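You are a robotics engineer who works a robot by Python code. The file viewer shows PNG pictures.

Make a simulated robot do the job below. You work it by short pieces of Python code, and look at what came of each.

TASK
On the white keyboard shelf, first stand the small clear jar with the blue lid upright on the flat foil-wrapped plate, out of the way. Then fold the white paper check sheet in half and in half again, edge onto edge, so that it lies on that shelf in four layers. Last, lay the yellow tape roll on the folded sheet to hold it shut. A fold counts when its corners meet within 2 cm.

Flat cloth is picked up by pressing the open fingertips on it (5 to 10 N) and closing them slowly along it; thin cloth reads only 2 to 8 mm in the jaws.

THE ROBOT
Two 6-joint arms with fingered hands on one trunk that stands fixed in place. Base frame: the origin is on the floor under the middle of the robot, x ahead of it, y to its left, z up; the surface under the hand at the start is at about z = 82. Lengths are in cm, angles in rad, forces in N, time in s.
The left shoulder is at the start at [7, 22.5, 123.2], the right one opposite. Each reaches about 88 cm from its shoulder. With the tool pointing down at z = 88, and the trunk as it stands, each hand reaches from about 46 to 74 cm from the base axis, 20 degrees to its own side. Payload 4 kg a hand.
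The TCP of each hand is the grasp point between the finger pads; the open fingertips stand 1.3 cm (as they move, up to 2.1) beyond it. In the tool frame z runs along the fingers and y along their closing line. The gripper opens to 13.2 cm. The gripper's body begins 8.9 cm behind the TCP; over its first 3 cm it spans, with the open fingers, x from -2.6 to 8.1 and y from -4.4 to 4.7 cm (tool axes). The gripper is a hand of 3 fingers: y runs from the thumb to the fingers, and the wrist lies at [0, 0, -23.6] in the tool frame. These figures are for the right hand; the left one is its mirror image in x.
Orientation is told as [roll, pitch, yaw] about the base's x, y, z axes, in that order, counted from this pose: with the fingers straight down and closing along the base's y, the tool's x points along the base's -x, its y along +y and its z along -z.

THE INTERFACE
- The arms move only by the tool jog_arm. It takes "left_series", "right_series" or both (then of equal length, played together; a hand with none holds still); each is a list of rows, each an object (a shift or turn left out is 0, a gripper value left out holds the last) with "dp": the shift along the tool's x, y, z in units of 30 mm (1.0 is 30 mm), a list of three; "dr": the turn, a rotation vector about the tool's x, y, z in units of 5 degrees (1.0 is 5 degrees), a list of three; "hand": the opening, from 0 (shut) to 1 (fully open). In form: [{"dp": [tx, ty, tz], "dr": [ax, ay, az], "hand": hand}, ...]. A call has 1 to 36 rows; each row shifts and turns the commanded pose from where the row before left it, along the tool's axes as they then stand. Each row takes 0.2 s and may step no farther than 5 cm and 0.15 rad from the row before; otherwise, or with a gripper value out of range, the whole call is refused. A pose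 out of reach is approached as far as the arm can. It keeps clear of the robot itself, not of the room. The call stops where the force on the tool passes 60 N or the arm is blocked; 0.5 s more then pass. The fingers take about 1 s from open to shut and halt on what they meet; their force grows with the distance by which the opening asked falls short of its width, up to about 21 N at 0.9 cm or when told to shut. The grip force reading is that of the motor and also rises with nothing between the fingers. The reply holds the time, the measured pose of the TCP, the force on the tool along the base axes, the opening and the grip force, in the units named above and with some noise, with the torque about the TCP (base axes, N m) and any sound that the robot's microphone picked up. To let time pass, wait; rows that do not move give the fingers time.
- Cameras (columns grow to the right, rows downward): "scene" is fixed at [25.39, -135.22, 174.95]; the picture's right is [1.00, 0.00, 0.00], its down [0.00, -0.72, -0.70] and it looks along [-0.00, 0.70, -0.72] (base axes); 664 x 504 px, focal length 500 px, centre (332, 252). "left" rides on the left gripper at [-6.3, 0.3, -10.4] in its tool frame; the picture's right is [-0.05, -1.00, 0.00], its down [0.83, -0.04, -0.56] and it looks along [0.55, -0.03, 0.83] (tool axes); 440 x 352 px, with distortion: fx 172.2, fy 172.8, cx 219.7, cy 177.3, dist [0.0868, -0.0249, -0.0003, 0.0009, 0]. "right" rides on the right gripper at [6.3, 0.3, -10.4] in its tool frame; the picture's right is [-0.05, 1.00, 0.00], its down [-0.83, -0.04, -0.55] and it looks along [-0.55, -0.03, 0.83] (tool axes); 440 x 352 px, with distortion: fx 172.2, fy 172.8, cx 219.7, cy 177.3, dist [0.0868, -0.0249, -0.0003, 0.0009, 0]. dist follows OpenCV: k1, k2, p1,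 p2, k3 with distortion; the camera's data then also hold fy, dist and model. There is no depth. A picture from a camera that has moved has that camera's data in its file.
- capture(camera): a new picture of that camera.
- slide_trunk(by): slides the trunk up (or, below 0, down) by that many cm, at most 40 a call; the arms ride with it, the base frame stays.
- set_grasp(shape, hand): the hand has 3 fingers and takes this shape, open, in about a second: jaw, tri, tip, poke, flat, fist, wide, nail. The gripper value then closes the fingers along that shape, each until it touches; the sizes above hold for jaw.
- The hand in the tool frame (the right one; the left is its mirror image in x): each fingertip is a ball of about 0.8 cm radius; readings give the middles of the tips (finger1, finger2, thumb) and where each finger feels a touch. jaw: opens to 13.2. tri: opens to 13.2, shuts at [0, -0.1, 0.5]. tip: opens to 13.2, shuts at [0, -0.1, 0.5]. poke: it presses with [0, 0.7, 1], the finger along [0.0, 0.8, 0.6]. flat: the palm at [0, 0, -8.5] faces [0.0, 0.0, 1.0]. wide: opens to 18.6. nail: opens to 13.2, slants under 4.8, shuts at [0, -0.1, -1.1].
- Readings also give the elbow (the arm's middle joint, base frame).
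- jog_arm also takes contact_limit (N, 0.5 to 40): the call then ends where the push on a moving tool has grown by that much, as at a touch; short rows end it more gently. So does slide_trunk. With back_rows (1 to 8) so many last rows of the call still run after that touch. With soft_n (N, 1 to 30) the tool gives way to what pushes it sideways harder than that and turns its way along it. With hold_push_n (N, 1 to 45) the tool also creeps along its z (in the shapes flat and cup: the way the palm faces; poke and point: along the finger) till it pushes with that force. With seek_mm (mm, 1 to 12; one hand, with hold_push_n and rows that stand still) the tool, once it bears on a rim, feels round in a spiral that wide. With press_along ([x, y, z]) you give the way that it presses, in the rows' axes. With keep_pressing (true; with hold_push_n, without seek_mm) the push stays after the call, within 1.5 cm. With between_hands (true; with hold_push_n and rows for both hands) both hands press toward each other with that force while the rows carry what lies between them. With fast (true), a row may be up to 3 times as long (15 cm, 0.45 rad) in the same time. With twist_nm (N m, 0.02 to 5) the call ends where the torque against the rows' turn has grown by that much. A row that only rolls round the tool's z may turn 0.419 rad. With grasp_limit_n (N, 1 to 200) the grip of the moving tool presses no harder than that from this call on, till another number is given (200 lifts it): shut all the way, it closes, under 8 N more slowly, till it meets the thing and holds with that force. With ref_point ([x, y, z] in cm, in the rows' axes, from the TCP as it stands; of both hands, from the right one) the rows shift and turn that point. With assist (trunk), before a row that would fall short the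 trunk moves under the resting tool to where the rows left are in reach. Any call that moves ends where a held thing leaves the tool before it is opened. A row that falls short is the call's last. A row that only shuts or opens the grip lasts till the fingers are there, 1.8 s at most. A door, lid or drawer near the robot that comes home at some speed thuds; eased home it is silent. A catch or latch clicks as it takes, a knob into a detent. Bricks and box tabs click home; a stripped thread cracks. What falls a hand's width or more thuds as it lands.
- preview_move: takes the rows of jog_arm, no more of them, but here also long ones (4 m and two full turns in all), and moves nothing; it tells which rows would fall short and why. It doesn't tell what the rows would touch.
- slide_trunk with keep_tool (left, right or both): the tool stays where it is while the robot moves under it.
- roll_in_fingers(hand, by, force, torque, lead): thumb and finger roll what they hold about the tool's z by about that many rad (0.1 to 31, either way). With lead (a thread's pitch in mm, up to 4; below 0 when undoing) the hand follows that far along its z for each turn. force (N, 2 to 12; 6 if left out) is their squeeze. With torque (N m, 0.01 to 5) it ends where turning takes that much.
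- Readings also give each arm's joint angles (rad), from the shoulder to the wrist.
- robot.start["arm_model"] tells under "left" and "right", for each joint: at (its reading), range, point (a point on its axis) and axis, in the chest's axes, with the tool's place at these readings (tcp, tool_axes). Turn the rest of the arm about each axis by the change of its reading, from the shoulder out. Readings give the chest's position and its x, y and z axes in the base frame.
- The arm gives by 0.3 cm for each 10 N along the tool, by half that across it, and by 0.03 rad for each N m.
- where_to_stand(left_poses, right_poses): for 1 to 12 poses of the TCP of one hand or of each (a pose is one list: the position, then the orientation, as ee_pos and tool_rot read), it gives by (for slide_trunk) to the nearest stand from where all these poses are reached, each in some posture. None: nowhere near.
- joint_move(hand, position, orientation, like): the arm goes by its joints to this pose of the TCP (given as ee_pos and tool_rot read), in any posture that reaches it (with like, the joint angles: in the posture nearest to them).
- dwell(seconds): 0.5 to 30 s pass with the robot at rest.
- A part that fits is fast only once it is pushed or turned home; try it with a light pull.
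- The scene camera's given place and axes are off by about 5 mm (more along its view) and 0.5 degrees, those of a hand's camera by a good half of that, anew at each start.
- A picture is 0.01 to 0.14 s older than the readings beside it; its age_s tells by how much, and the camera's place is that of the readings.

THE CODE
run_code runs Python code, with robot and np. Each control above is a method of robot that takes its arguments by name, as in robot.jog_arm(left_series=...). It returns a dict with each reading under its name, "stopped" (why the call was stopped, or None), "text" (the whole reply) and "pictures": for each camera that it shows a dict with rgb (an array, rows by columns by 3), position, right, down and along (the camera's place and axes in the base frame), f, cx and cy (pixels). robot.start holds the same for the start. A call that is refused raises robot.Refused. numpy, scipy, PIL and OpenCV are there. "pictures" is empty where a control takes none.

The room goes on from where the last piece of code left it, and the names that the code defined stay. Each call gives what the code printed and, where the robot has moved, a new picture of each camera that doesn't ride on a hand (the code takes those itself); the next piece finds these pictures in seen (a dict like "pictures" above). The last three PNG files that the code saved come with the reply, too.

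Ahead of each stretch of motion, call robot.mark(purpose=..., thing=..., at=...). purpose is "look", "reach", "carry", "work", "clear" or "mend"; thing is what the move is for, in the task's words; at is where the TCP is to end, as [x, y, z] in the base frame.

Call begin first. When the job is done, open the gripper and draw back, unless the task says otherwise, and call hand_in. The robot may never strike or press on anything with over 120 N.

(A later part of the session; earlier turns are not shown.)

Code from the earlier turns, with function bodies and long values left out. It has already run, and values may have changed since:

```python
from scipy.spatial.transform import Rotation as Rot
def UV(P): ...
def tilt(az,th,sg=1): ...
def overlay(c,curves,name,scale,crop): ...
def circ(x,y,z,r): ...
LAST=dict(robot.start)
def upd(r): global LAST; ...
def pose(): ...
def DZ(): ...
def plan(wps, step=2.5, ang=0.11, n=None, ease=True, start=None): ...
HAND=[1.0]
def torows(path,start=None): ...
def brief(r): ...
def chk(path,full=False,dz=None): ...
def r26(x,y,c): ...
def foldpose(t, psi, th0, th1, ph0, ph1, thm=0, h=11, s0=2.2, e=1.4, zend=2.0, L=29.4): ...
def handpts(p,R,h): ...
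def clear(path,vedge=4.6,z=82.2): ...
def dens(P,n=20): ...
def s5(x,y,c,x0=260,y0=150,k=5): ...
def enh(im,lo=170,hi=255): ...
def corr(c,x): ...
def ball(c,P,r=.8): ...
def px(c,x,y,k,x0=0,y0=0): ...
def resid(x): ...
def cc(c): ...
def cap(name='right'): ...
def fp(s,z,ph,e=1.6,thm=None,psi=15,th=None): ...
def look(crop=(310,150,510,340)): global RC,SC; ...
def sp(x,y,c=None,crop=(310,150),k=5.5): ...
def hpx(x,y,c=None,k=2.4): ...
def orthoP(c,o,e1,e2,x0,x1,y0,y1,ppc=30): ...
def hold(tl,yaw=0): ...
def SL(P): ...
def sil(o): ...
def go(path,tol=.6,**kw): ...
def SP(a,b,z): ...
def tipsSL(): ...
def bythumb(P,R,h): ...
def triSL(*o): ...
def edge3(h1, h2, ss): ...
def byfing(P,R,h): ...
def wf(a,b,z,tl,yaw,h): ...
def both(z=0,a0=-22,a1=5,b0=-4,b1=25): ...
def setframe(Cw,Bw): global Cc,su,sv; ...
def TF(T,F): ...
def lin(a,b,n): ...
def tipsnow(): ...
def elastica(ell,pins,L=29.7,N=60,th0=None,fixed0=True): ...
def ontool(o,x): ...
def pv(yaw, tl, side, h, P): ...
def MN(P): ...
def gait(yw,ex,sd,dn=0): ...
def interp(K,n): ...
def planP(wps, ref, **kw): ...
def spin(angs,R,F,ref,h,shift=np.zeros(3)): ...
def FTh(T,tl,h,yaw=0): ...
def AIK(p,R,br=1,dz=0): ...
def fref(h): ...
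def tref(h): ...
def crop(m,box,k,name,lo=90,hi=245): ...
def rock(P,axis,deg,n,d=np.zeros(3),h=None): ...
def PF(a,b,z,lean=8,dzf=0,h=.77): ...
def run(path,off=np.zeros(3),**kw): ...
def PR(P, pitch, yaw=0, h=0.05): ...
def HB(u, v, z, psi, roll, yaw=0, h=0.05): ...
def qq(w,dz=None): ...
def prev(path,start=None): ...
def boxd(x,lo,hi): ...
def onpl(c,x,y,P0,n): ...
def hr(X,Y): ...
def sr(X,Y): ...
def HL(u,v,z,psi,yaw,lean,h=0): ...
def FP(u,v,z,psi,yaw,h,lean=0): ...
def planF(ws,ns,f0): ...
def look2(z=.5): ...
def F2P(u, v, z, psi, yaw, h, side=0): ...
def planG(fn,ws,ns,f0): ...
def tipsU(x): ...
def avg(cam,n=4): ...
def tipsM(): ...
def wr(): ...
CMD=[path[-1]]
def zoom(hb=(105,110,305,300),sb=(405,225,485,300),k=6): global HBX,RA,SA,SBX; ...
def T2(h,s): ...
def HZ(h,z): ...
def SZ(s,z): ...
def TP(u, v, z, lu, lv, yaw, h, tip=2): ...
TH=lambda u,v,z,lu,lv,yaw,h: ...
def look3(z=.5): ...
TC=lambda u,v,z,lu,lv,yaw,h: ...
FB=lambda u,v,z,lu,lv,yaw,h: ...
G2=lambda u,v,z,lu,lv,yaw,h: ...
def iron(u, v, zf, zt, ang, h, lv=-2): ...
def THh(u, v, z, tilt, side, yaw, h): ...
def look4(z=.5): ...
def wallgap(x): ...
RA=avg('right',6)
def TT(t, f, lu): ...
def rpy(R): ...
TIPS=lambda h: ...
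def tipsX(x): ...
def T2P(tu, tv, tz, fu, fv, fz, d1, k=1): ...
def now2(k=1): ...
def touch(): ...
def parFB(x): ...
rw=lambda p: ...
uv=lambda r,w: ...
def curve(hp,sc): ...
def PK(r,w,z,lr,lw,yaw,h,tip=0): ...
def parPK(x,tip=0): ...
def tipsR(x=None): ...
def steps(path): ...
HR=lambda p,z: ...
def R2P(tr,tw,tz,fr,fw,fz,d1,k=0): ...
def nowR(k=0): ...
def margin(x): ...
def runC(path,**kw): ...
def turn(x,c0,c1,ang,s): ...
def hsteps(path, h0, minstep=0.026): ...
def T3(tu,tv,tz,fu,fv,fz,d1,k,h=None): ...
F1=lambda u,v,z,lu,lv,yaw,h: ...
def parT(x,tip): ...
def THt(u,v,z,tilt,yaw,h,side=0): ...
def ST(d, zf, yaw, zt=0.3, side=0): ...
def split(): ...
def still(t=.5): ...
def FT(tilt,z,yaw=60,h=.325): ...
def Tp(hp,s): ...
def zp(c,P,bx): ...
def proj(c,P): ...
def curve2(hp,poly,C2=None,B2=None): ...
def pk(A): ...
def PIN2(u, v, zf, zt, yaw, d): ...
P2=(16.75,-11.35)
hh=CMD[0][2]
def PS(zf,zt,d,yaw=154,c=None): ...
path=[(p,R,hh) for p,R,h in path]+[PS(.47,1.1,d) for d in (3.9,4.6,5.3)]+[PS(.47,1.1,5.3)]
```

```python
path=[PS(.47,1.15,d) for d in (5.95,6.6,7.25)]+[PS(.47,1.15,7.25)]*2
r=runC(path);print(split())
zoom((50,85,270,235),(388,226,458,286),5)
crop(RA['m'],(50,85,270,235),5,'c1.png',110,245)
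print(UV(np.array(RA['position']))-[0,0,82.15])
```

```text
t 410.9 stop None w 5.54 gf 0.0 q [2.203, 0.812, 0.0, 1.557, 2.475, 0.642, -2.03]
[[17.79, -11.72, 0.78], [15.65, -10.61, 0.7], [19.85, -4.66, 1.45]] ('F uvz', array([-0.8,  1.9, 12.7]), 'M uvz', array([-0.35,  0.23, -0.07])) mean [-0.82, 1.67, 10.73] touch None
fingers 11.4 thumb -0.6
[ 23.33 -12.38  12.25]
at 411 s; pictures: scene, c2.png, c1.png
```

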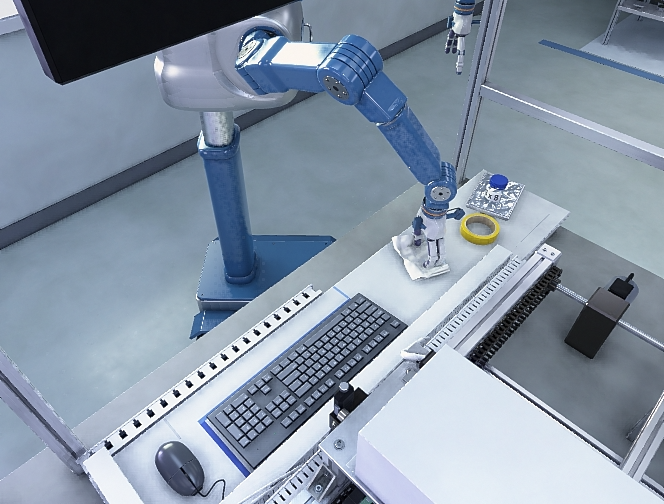

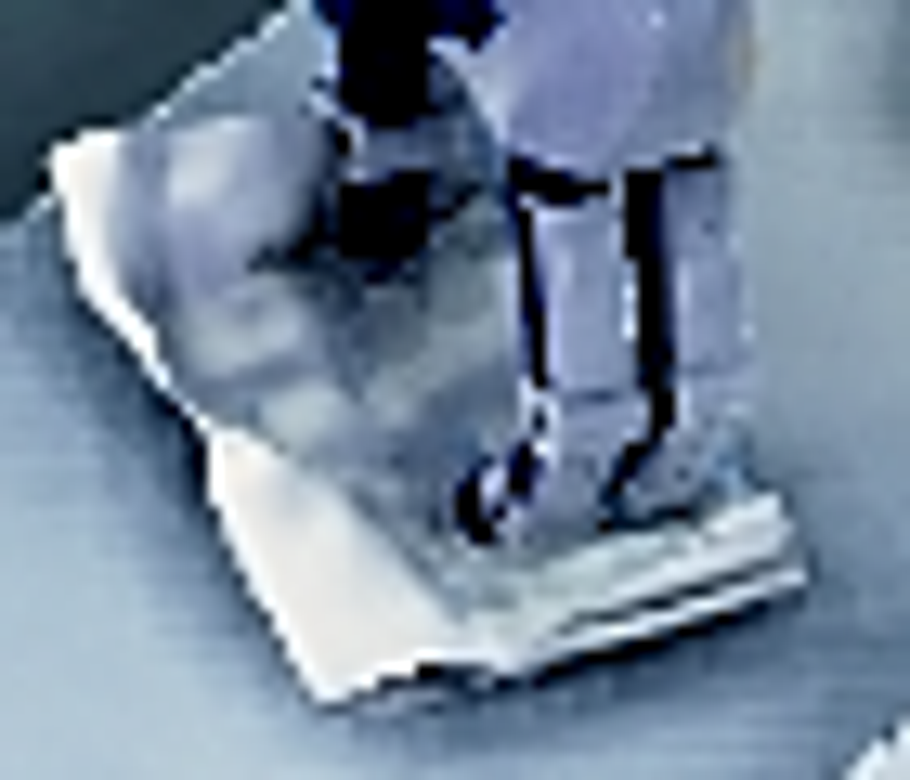

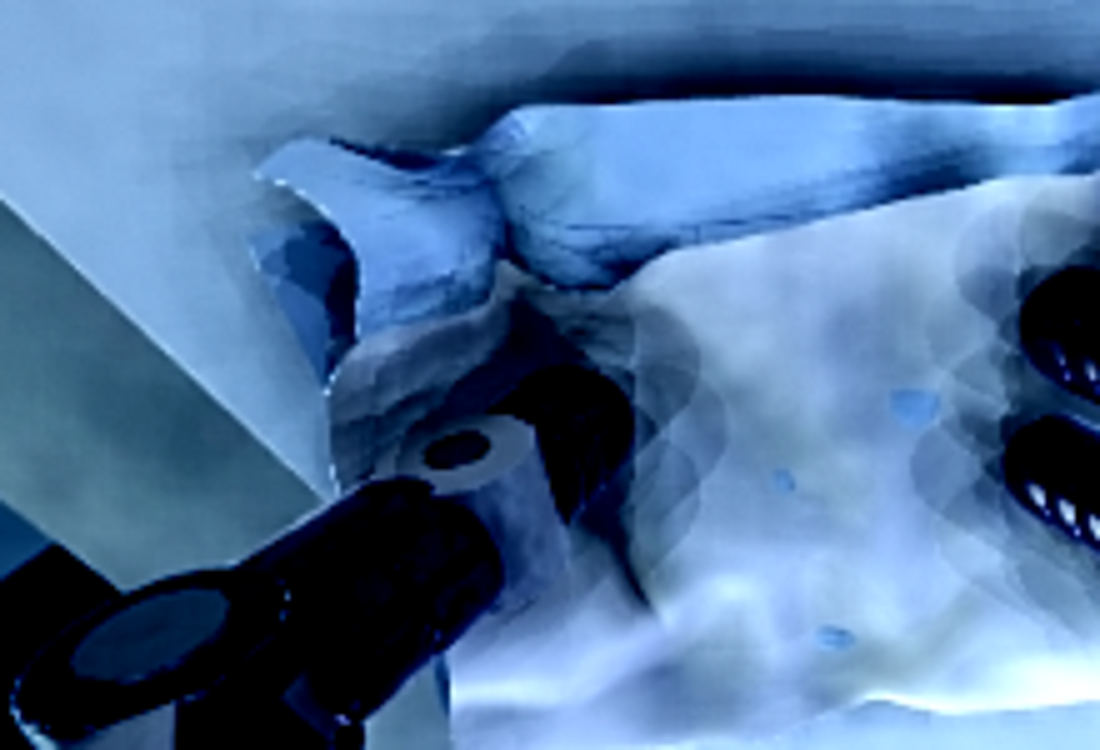

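```python
for n,h in [('D',(352,350)),('Dp',(258,180)),('A',(250,240))]: print(n,[pk(np.r_[HZ(h,z),z])[0].tolist() for z in (.3,1,2,3)])
print(pk(np.array(tipsM())))
path=[PS(.47,1.15,d) for d in (7.9,8.55)]+[PS(.47,1.15,8.55)]*2
r=runC(path);print(split())
zoom((50,85,270,235),(388,226,458,286),5)
crop(RA['m'],(50,85,270,235),5,'c1.png',90,235)
print(UV(np.array(RA['position']))-[0,0,82.15])
```

```text
D [[8.08, 13.66, 0.3], [8.42, 13.04, 1.0], [8.83, 12.23, 2.0], [9.25, 11.43, 3.0]]
Dp [[10.74, 13.7, 0.3], [10.86, 13.11, 1.0], [11.05, 12.32, 2.0], [11.24, 11.54, 3.0]]
A [[9.89, 14.24, 0.3], [10.1, 13.68, 1.0], [10.33, 12.8, 2.0], [10.65, 11.96, 3.0]]
[[7.55 2.63 0.78]
 [5.15 2.91 0.7 ]
 [6.97 9.96 1.45]]
t 412.3 stop None w 6.62 gf 1.4 q [2.215, 0.805, 0.0, 1.595, 2.412, 0.616, -1.957]
[[17.75, -12.03, 0.72], [15.66, -10.86, 0.86], [20.34, -3.92, 1.25]] ('F uvz', array([-0.8, -0.8, 11.5]), 'M uvz', array([-0.37,  0.23, -0.03])) mean [-0.61, 0.91, 12.43] touch None
fingers 11.4 thumb 1.1
[ 23.58 -11.96  12.32]
at 412 s; pictures: scene, c2.png, c1.png
```

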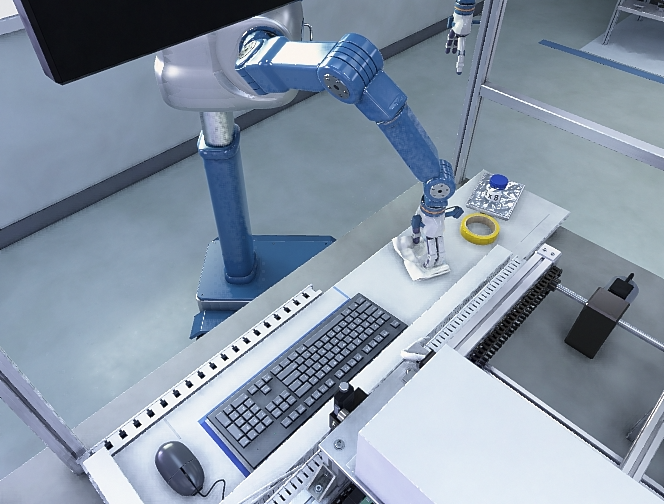

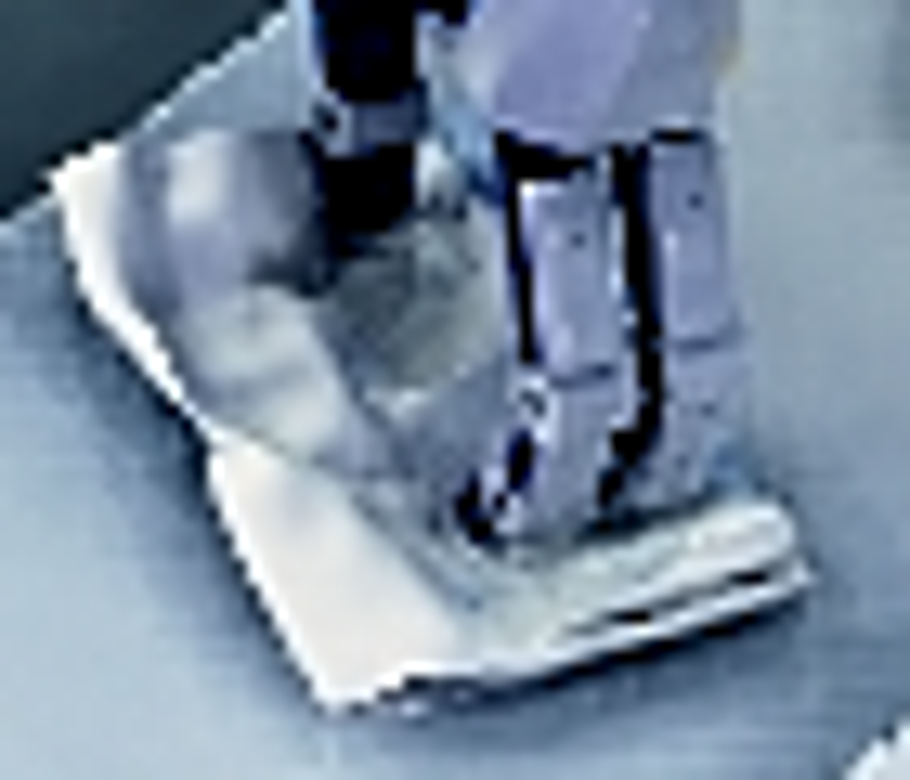

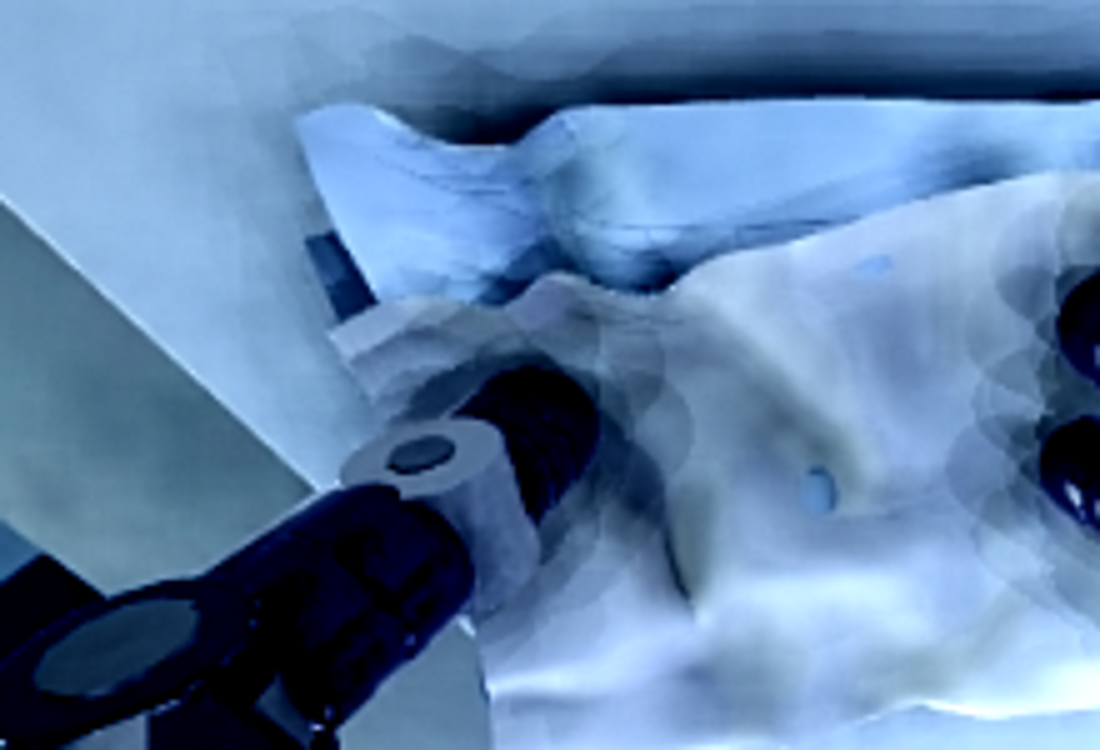

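```python
for n,h in [('D',(330,337)),('Dp',(297,122)),('A',(307,238)),('L3edge',(570,110)),('L3edge2',(830,98))]: print(n,[pk(np.r_[HZ(h,z),z])[0].tolist() for z in (.2,1,1.5,2,3)])
print(pk(np.array(tipsM())))
print(T2((297,122),(445,70)),T2((330,337),(385,110)))
```

```text
D [[8.4, 14.21, 0.2], [8.75, 13.59, 1.0], [8.92, 13.12, 1.5], [9.07, 12.75, 2.0], [9.48, 11.94, 3.0]]
Dp [[11.52, 13.04, 0.2], [11.61, 12.54, 1.0], [11.66, 12.13, 1.5], [11.67, 11.81, 2.0], [11.86, 11.03, 3.0]]
A [[9.98, 13.74, 0.2], [10.19, 13.18, 1.0], [10.24, 12.77, 1.5], [10.38, 12.39, 2.0], [10.66, 11.64, 3.0]]
L3edge [[11.23, 9.29, 0.2], [11.34, 9.01, 1.0], [11.41, 8.83, 1.5], [11.48, 8.64, 2.0], [11.66, 8.17, 3.0]]
L3edge2 [[10.93, 5.86, 0.2], [11.1, 5.71, 1.0], [11.1, 5.71, 1.5], [11.23, 5.65, 2.0], [11.39, 5.5, 3.0]]
[[ 7.62  2.33  0.72]
 [ 5.25  2.68  0.86]
 [ 7.16 10.83  1.25]]
(array([25.4, -2.3, -0.4]), 0.58) (array([22.7, -2.1,  1. ]), 0.12)
at 412 s; pictures: none, as the robot has not moved
```

```python
def PW(u,v,yaw,zt,zf=.47,d=8.55): return PIN2(u,v,zf,zt,yaw,d)
f0=(16.75,-11.35,154,1.15)
path=planG(PW,[(14.2,-12,115,1.4),(11.5,-13.9,74.8,1.6)],[8,8],f0)
hh=CMD[0][2];path=[(p,R,hh) for p,R,h in path]
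print(steps(path),min(margin(x)[0] for x in path),min(wallgap(x) for x in path))
xe=PW(11.5,-16.65,74.8,1.6);print(margin(xe),wallgap(xe),tipsX(xe).round(1),wallgap(PW(11.5,-16.65,74.8,.3)))
robot.mark(purpose='work',thing='white paper check sheet (square the layers against the duct)',at=list(xe[0]))
r=runC(path);print(split())
look4(1.0)
```

```text
0.089 0.26 3.62
(0.07, 2.79) 0.87 [[ 11.2 -17.8   0.5]
 [ 11.8 -15.5   0.5]
 [ 19.8 -18.9   1.6]] 0.72
t 416.1 stop None w 3.88 gf 0.4 q [2.159, 0.899, 0.0, 1.372, 2.599, 0.621, -0.89]
[[12.59, -15.26, 0.77], [13.27, -12.91, 0.89], [18.21, -15.5, 1.55]] ('F uvz', array([-0.2,  0.8,  7.1]), 'M uvz', array([0.07, 0.16, 0.  ])) mean None touch None
fingers 6.9 thumb 0.2
at 416 s; pictures: scene, r1.png, s.png, o1.png
```

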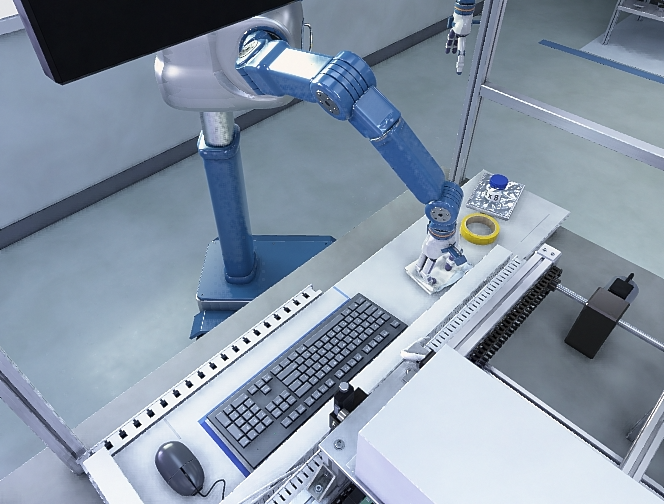

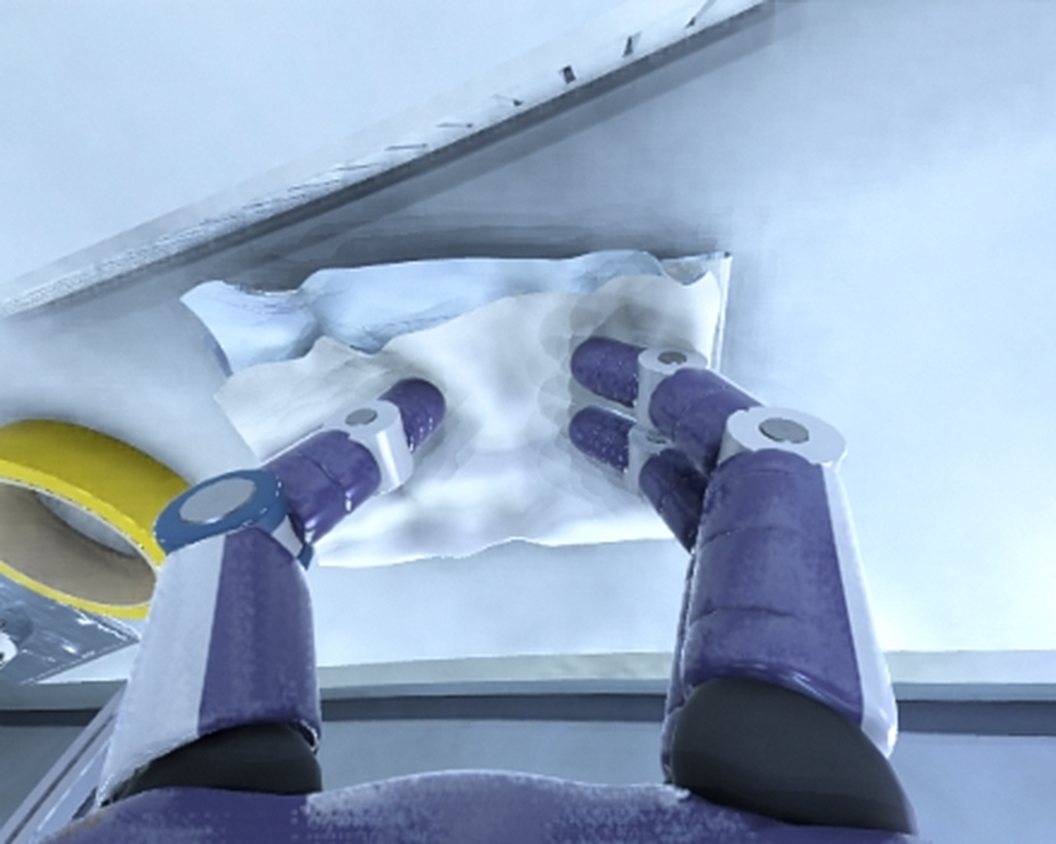

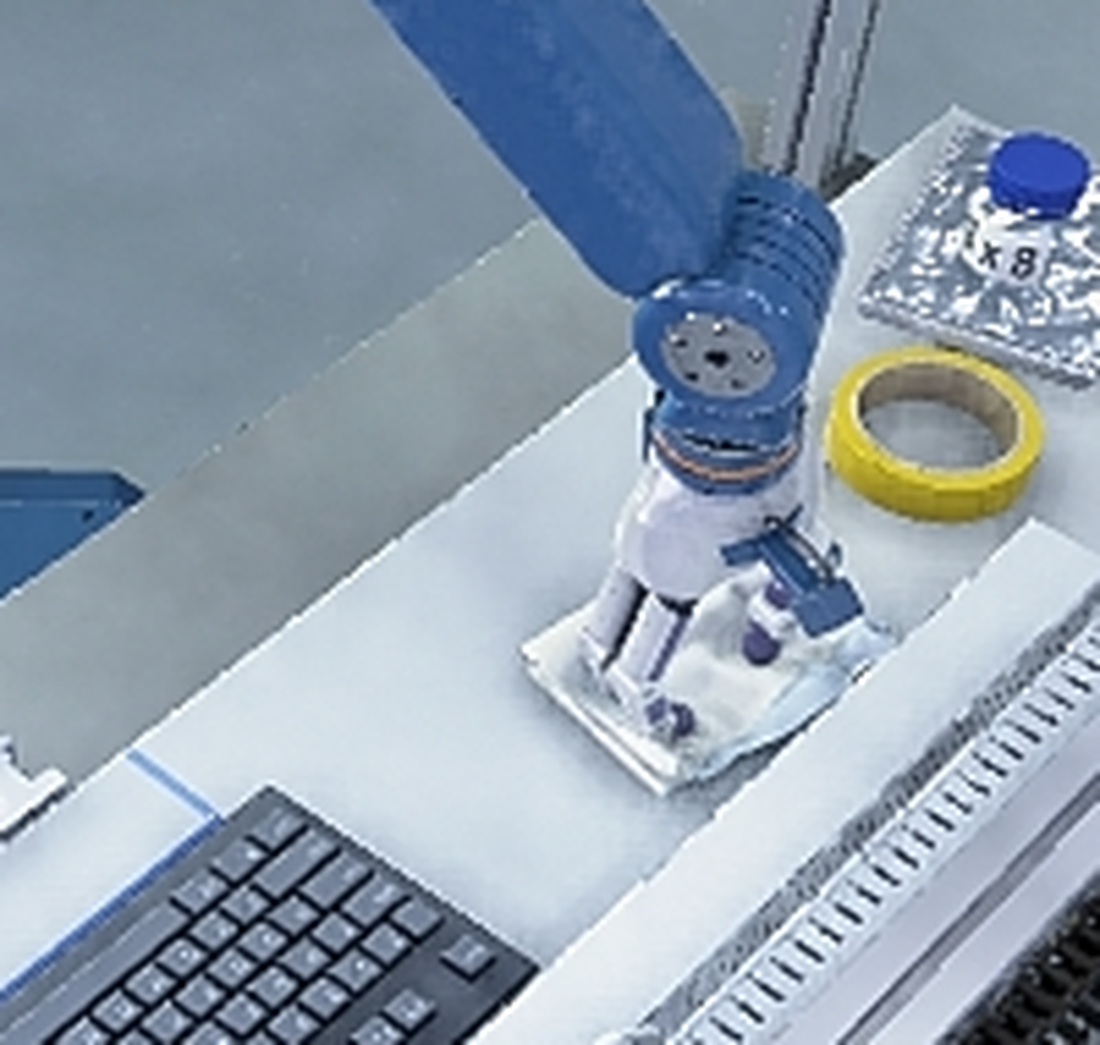

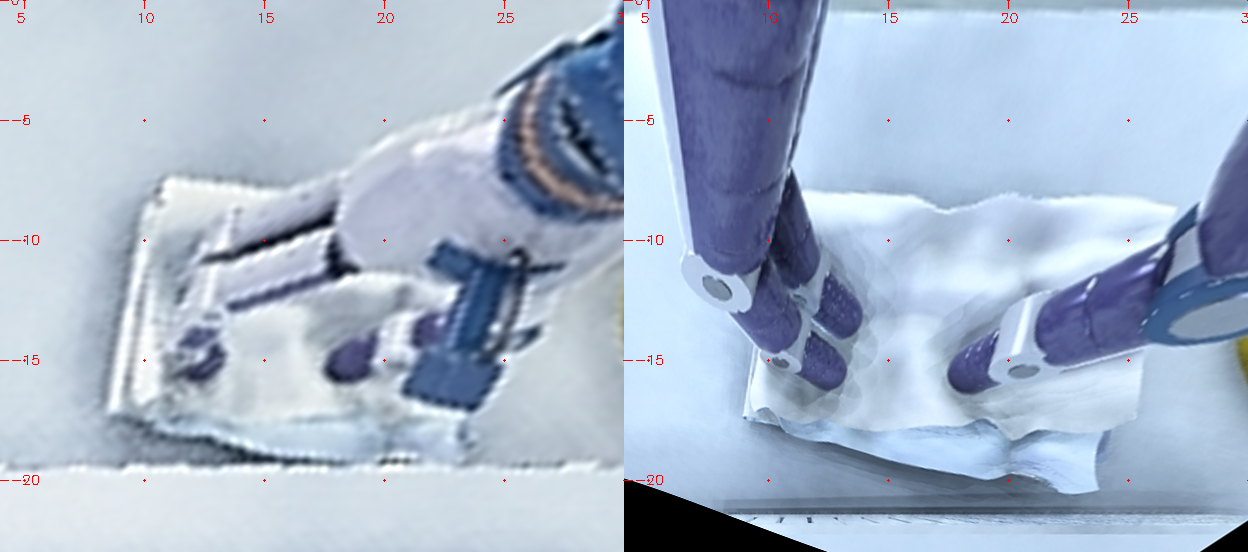

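```python
print(CMD[0][2],HAND[0],LAST['text'][-900:] if 'text' in LAST else '')
x=PW(11.5,-13.9,74.8,1.4)
path=[(x[0],x[1],CMD[0][2])]*4
r=runC(path,grasp_limit_n=12);print(split())
look4(1.0)
```

```text
0.5194695688963665 0.5194695688963665 0.8, 0.7]
left_moment: [0.02, 0.0, -0.02]
left_gripper_width: 13.22
left_grasp_force: 0.1
left_shape: jaw
left_fingertips: [[-1.16, 7.42, 0.53], [1.18, 7.47, 0.56], [0.04, -7.56, 0.45]]
left_joint angles: [2.244, 0.0, 0.0, 1.162, 0.0, -1.066, 1.571]
left_elbow: [34.02, 22.6, 139.61]
right_ee_pos: [51.68, -53.25, 83.73]
right_tool_rot: [-0.133, -0.004, 2.092]
right_force: [-0.7, 0.4, 7.1]
right_moment: [-0.06, 0.16, 0.0]
right_gripper_width: 3.88
right_grasp_force: 0.4
right_shape: jaw
right_fingertips: [[1.24, 2.62, 0.46], [-1.21, 2.57, 0.36], [0.0, -2.92, 0.42]]
right_joint angles: [2.159, 0.899, 0.0, 1.372, 2.599, 0.621, -0.89]
right_elbow: [25.22, -47.8, 130.46]
right joints allow a turn about the tool's z of: [3.84, -1.92]
trunk travel left (down, up): [-74.9, 9.1]
chest position: [2.18, 0.13, 121.59]
chest axes: [[0.9998, 0.0, -0.0183], [0.0, 1.0, -0.0009], [0.0183, 0.0009, 0.9998]]
t 417.0 stop None w 3.71 gf 0.7 q [2.143, 0.88, 0.0, 1.356, 2.606, 0.635, -0.878]
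[[12.6, -15.24, 0.7], [13.3, -13.06, 0.79], [18.1, -15.57, 1.47]] ('F uvz', array([-1.1,  1.5,  8.9]), 'M uvz', array([ 0.11,  0.21, -0.01])) mean [-0.88, 0.7, 8.71] touch None
fingers 8.9 thumb -0.2
at 417 s; pictures: scene, r1.png, s.png, o1.png
```

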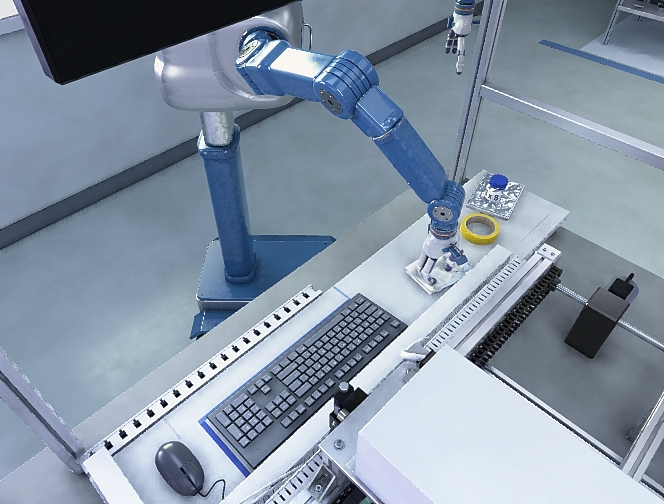

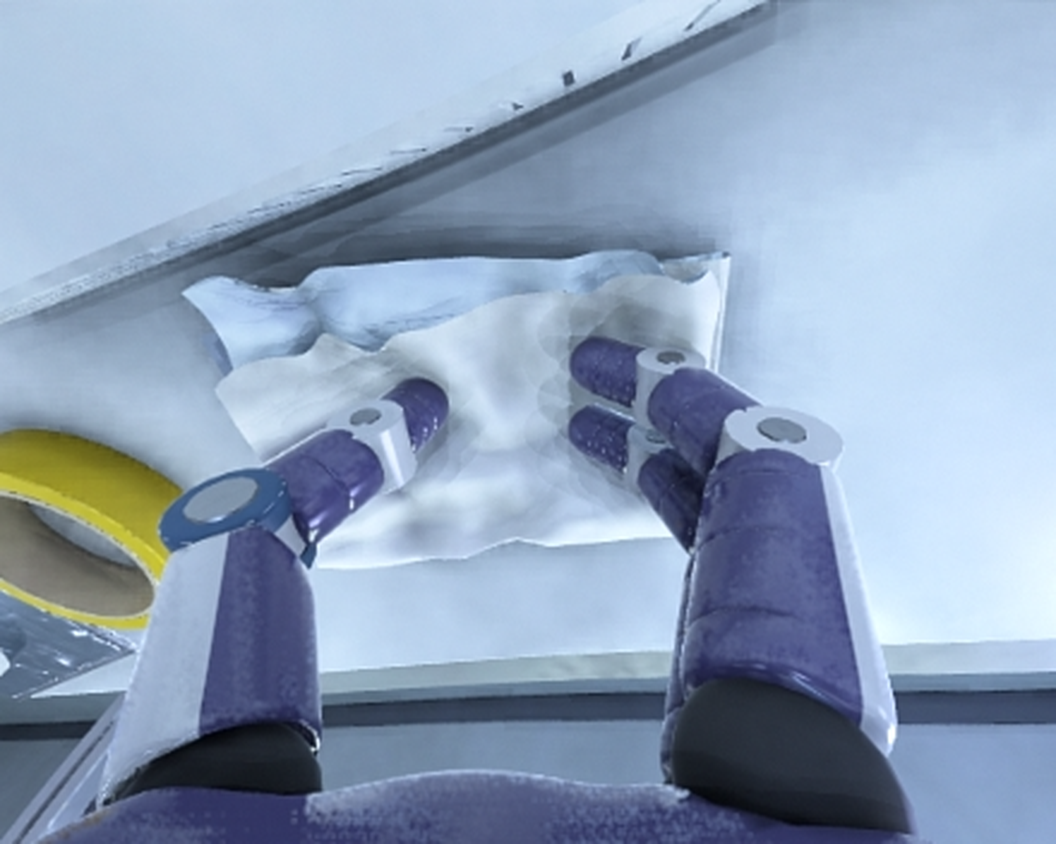

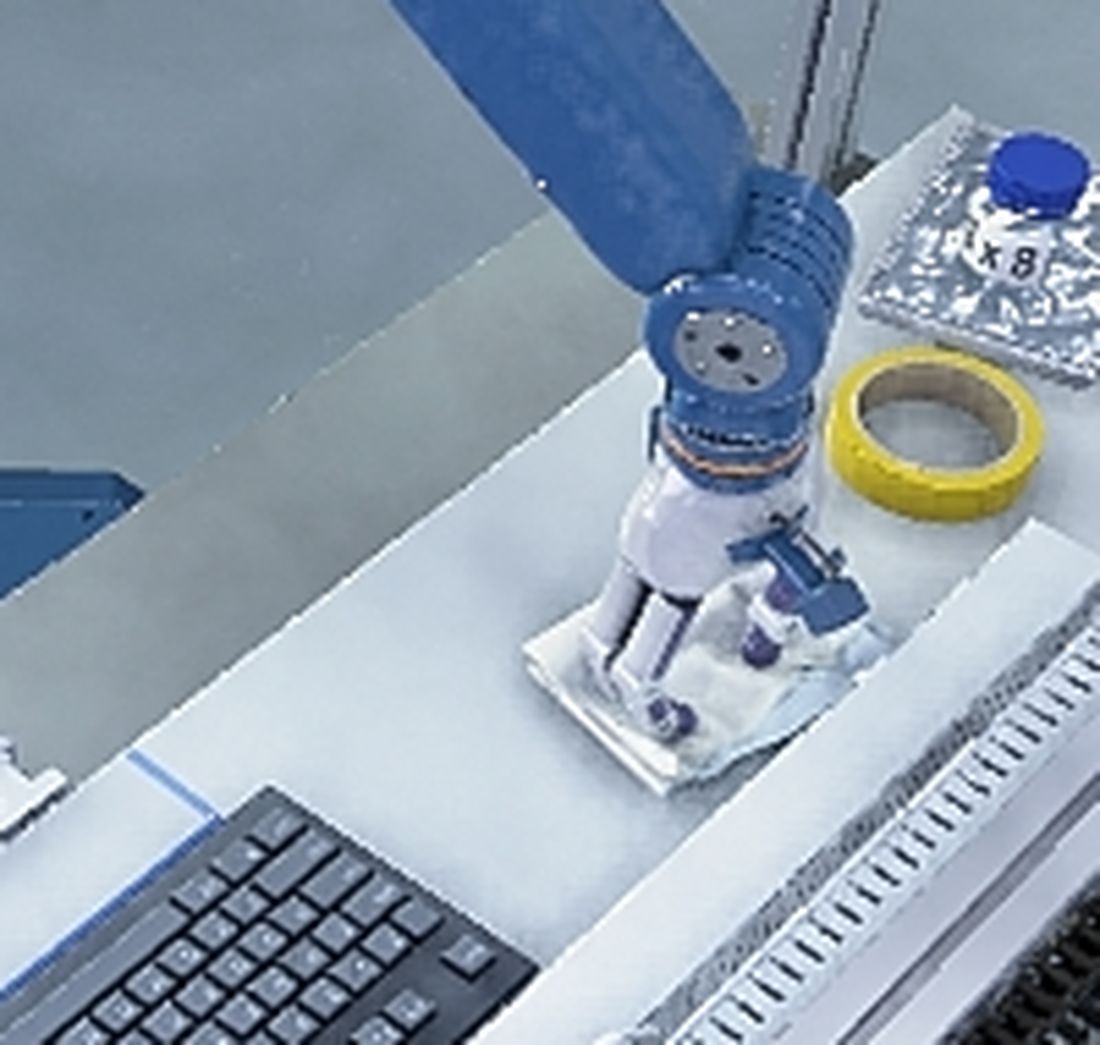

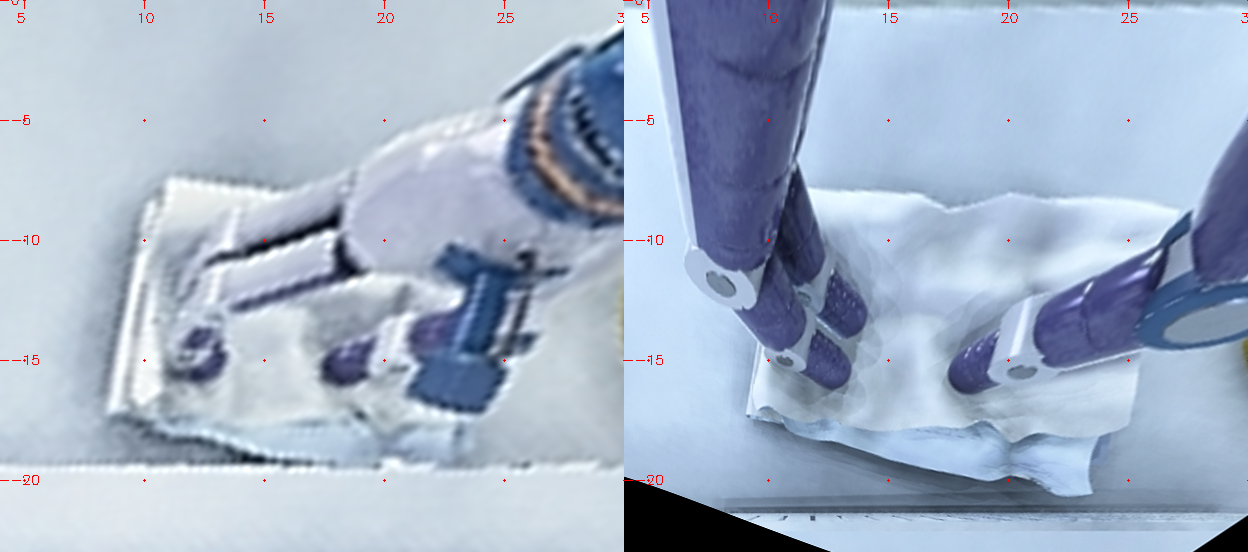

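```python
print(np.array(tipsM()))
da=3.75+1.72
cur=PIN2(11.5+1.54*np.sin(np.radians(74.8)),-13.9-1.54*np.cos(np.radians(74.8)),.47,1.1,74.8,da)
print(np.round(cur[0]-CMD[0][0],2),np.degrees(np.linalg.norm(Rot.from_matrix(cur[1].T@CMD[0][1]).as_rotvec())))
def PA(u,v,yaw,zt,zf=.47): 
    x=PIN2(u,v,zf,zt,yaw,da);return x
for a in [(12.5,-16.6,72,1.15),(12.5,-16.6,72,1.5),(11,-16.6,72,1.5),(9,-16.6,72,1.5)]:
    x=PA(*a);print(a,margin(x),wallgap(x),tipsX(x).round(1).tolist())
```

```text
[[ 12.6  -15.24   0.7 ]
 [ 13.3  -13.06   0.79]
 [ 18.1  -15.57   1.47]]
[ 0.    0.   -0.15] 0.010437627590887686
(12.5, -16.6, 72, 1.15) (0.11, 2.75) 1.22 [[12.1, -17.8, 0.5], [12.9, -15.4, 0.5], [17.7, -18.3, 1.2]]
(12.5, -16.6, 72, 1.5) (0.1, 2.76) 1.29 [[12.1, -17.8, 0.5], [12.9, -15.4, 0.5], [17.7, -18.3, 1.5]]
(11, -16.6, 72, 1.5) (0.15, 2.72) 1.29 [[10.6, -17.8, 0.5], [11.4, -15.4, 0.5], [16.2, -18.3, 1.5]]
(9, -16.6, 72, 1.5) (0.21, 2.65) 1.29 [[8.6, -17.8, 0.5], [9.4, -15.4, 0.5], [14.2, -18.3, 1.5]]
at 417 s; pictures: none, as the robot has not moved
```

```python
hh=CMD[0][2]
path=planG(PA,[(12.3,-15.75,72,1.5,.58)],[7],(12.99,-14.3,74.8,1.25,.6))
path=[(p,R,hh) for p,R,h in path];path.append(path[-1])
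r=runC(path,grasp_limit_n=3);print(split())
look4(1.5)
```

```text
t 419.1 stop None w 2.92 gf 0.2 q [2.128, 0.911, 0.0, 1.302, 2.697, 0.63, -0.955]
[[12.33, -17.05, 0.66], [13.04, -14.64, 0.66], [17.02, -17.24, 1.45]] ('F uvz', array([-1.1,  2.6,  9.6]), 'M uvz', array([ 0.13,  0.14, -0.01])) mean None touch None
fingers 8.6 thumb 1.0
at 419 s; pictures: scene, r1.png, s.png, o1.png
```

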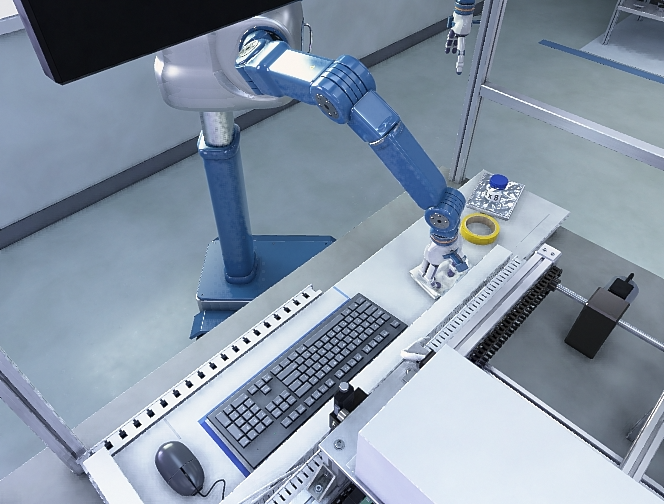

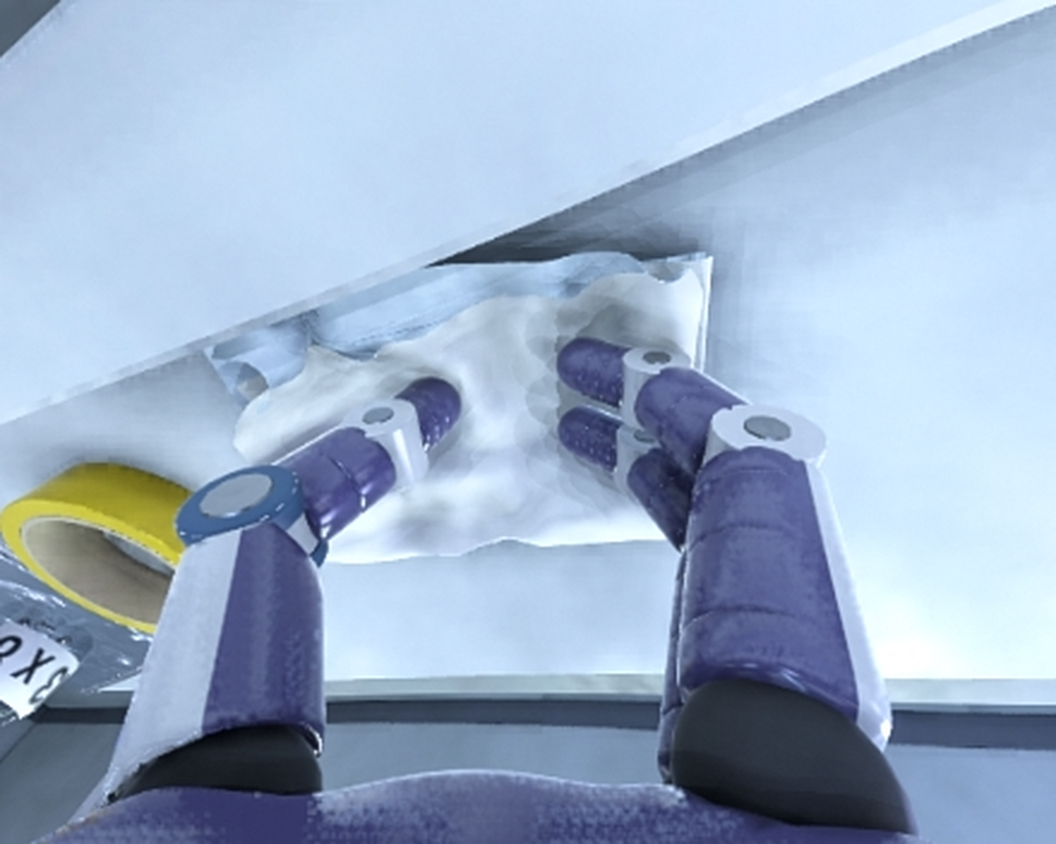

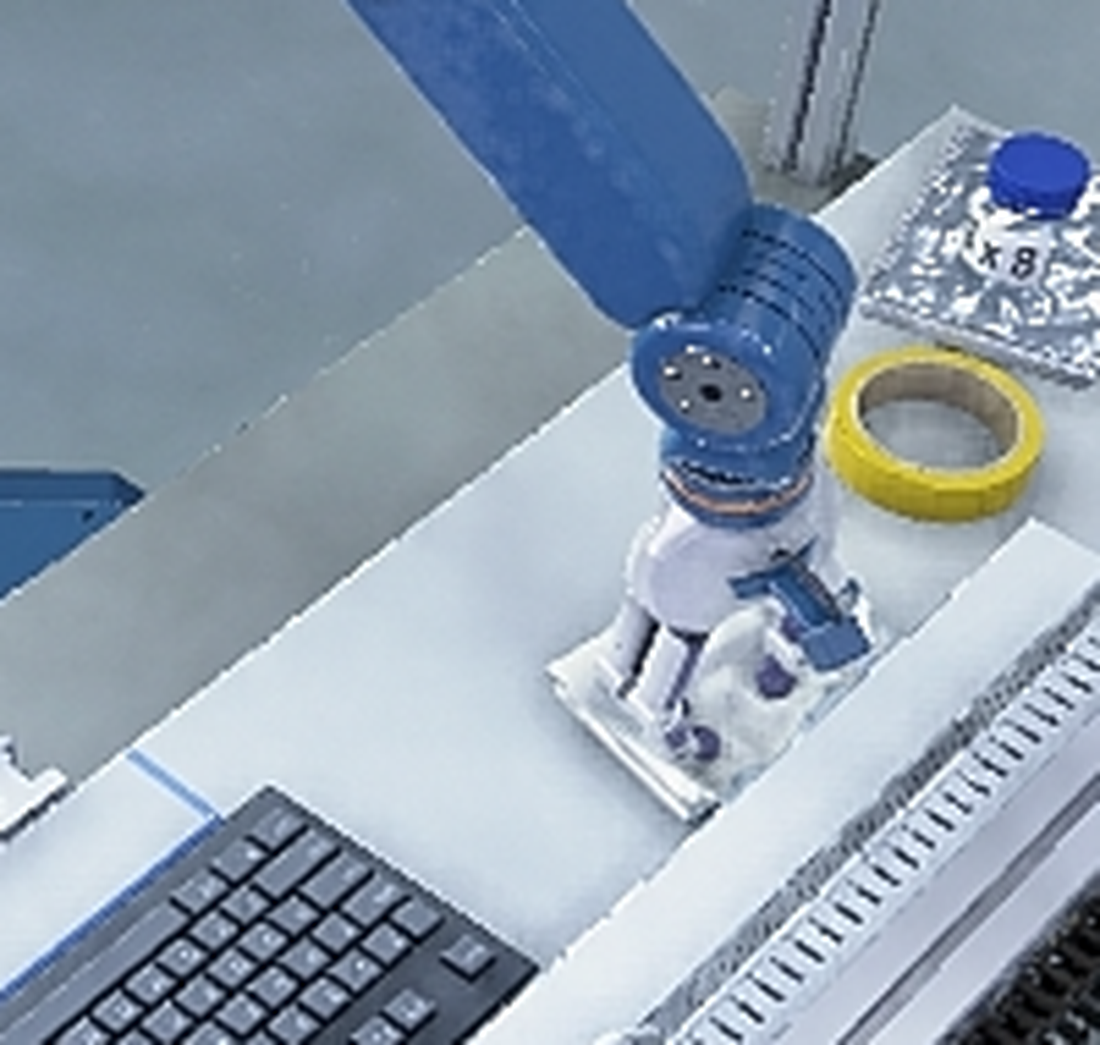

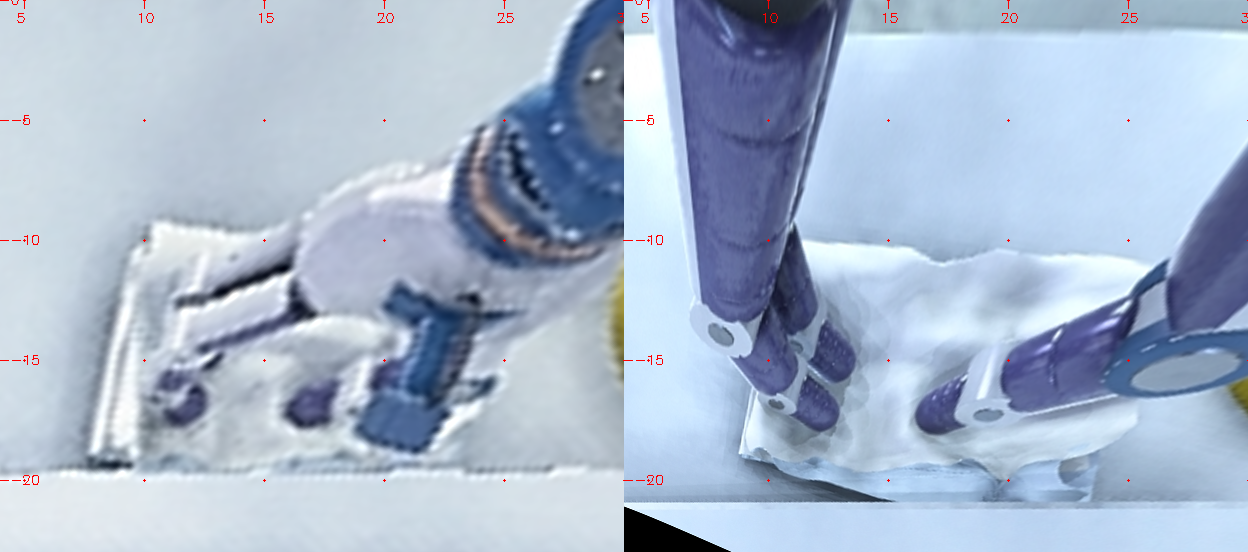

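```python
zoom((70,100,220,235),(400,236,470,296),7)
crop(RA['m'],(70,100,220,235),7,'c1.png',130,250)
print(UV(np.array(RA['position']))-[0,0,82.15]);print(LAST['text'][:600])
```

```text
[ 10.15 -21.85  11.93]
time: 419.1
left_ee_pos: [65.75, 22.68, 102.24]
left_tool_rot: [-0.001, 0.003, 0.002]
left_force: [-1.1, 0.0, 0.5]
left_moment: [0.01, -0.02, -0.02]
left_gripper_width: 13.22
left_grasp_force: 0.1
left_shape: jaw
left_fingertips: [[-1.16, 7.42, 0.53], [1.18, 7.47, 0.56], [0.04, -7.56, 0.45]]
left_joint angles: [2.244, 0.0, 0.0, 1.162, 0.0, -1.066, 1.571]
left_elbow: [34.02, 22.6, 139.61]
right_ee_pos: [52.45, -54.98, 83.7]
right_tool_rot: [-0.164, -0.002, 2.046]
right_force: [-2.6, 1.1, 9.6]
right_moment: [-0.01, 0.19, -0.01]
right_gripper_width: 2.92
right_grasp_force: 0.2
right_shape: jaw
ri
at 419 s; pictures: c2.png, c1.png
```

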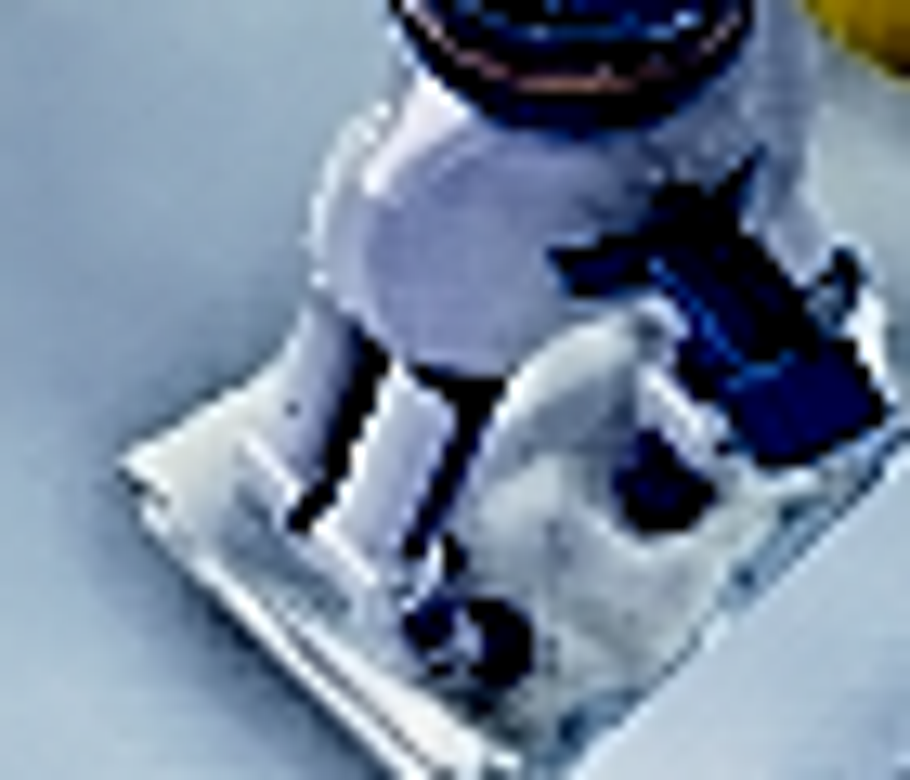

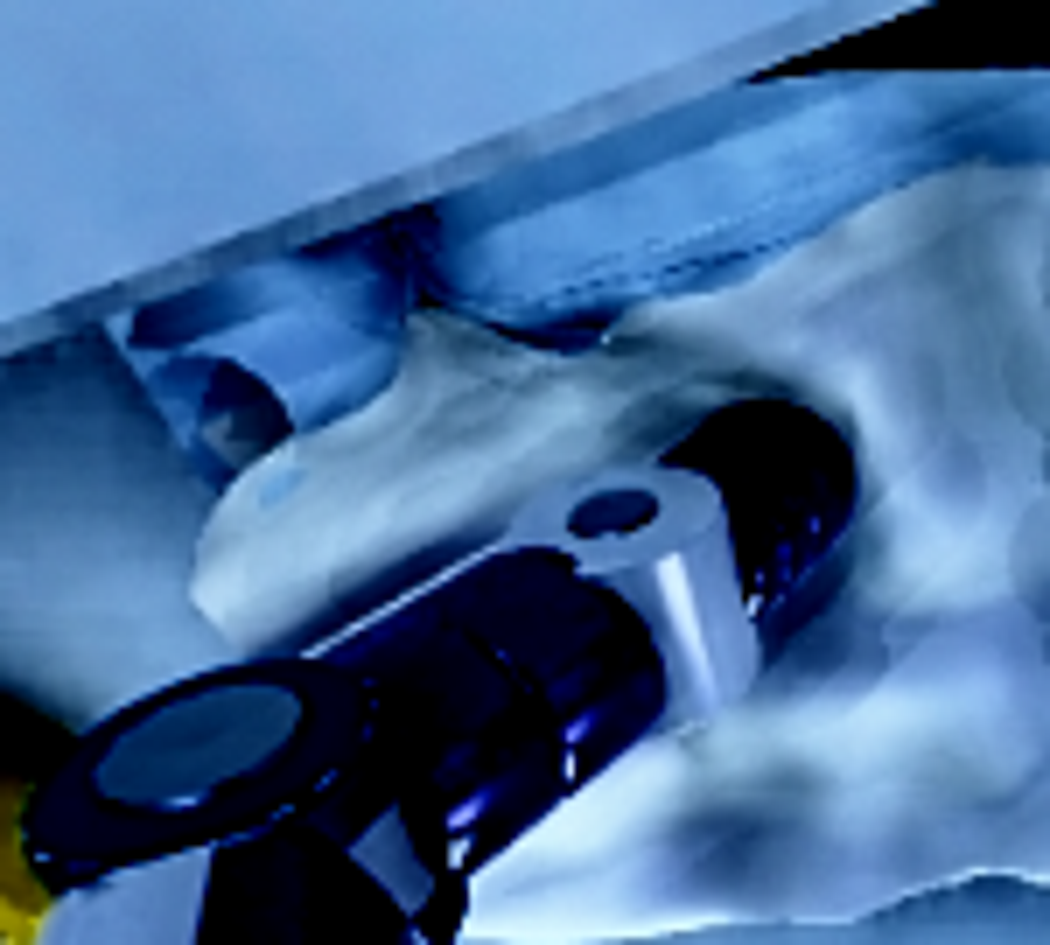

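```python
m=np.array(tipsM())[:2].mean(0);print(m)
def PB(u,v,yaw,zt,zf,d): return PIN2(u,v,zf,zt,yaw,d)
path=[PB(12.65,-15.85,72,1.25,.55,d) for d in (5.3,6.0,6.7)];path.append(path[-1])
print([round(x[2],3) for x in path],[wallgap(x) for x in path],[margin(x)[0] for x in path])
r=runC(path);print(split())
zoom((50,100,220,235),(400,236,470,296),6)
crop(RA['m'],(50,100,220,235),6,'c1.png',110,245)
```

```text
[ 12.68 -15.85   0.66]
[np.float64(0.275), np.float64(0.327), np.float64(0.38), np.float64(0.38)] [2.01, 1.83, 1.65, 1.65] [0.17, 0.15, 0.14, 0.14]
t 420.4 stop None w 5.32 gf 0.9 q [2.08, 0.831, 0.0, 1.258, 2.719, 0.668, -0.911]
[[12.1, -16.74, 0.87], [12.87, -14.54, 0.7], [18.94, -17.68, 1.56]] ('F uvz', array([ 1.5, -0.6,  8.5]), 'M uvz', array([ 0.14,  0.24, -0.01])) mean None touch None
fingers 8.5 thumb 0.0
at 420 s; pictures: scene, c2.png, c1.png
```

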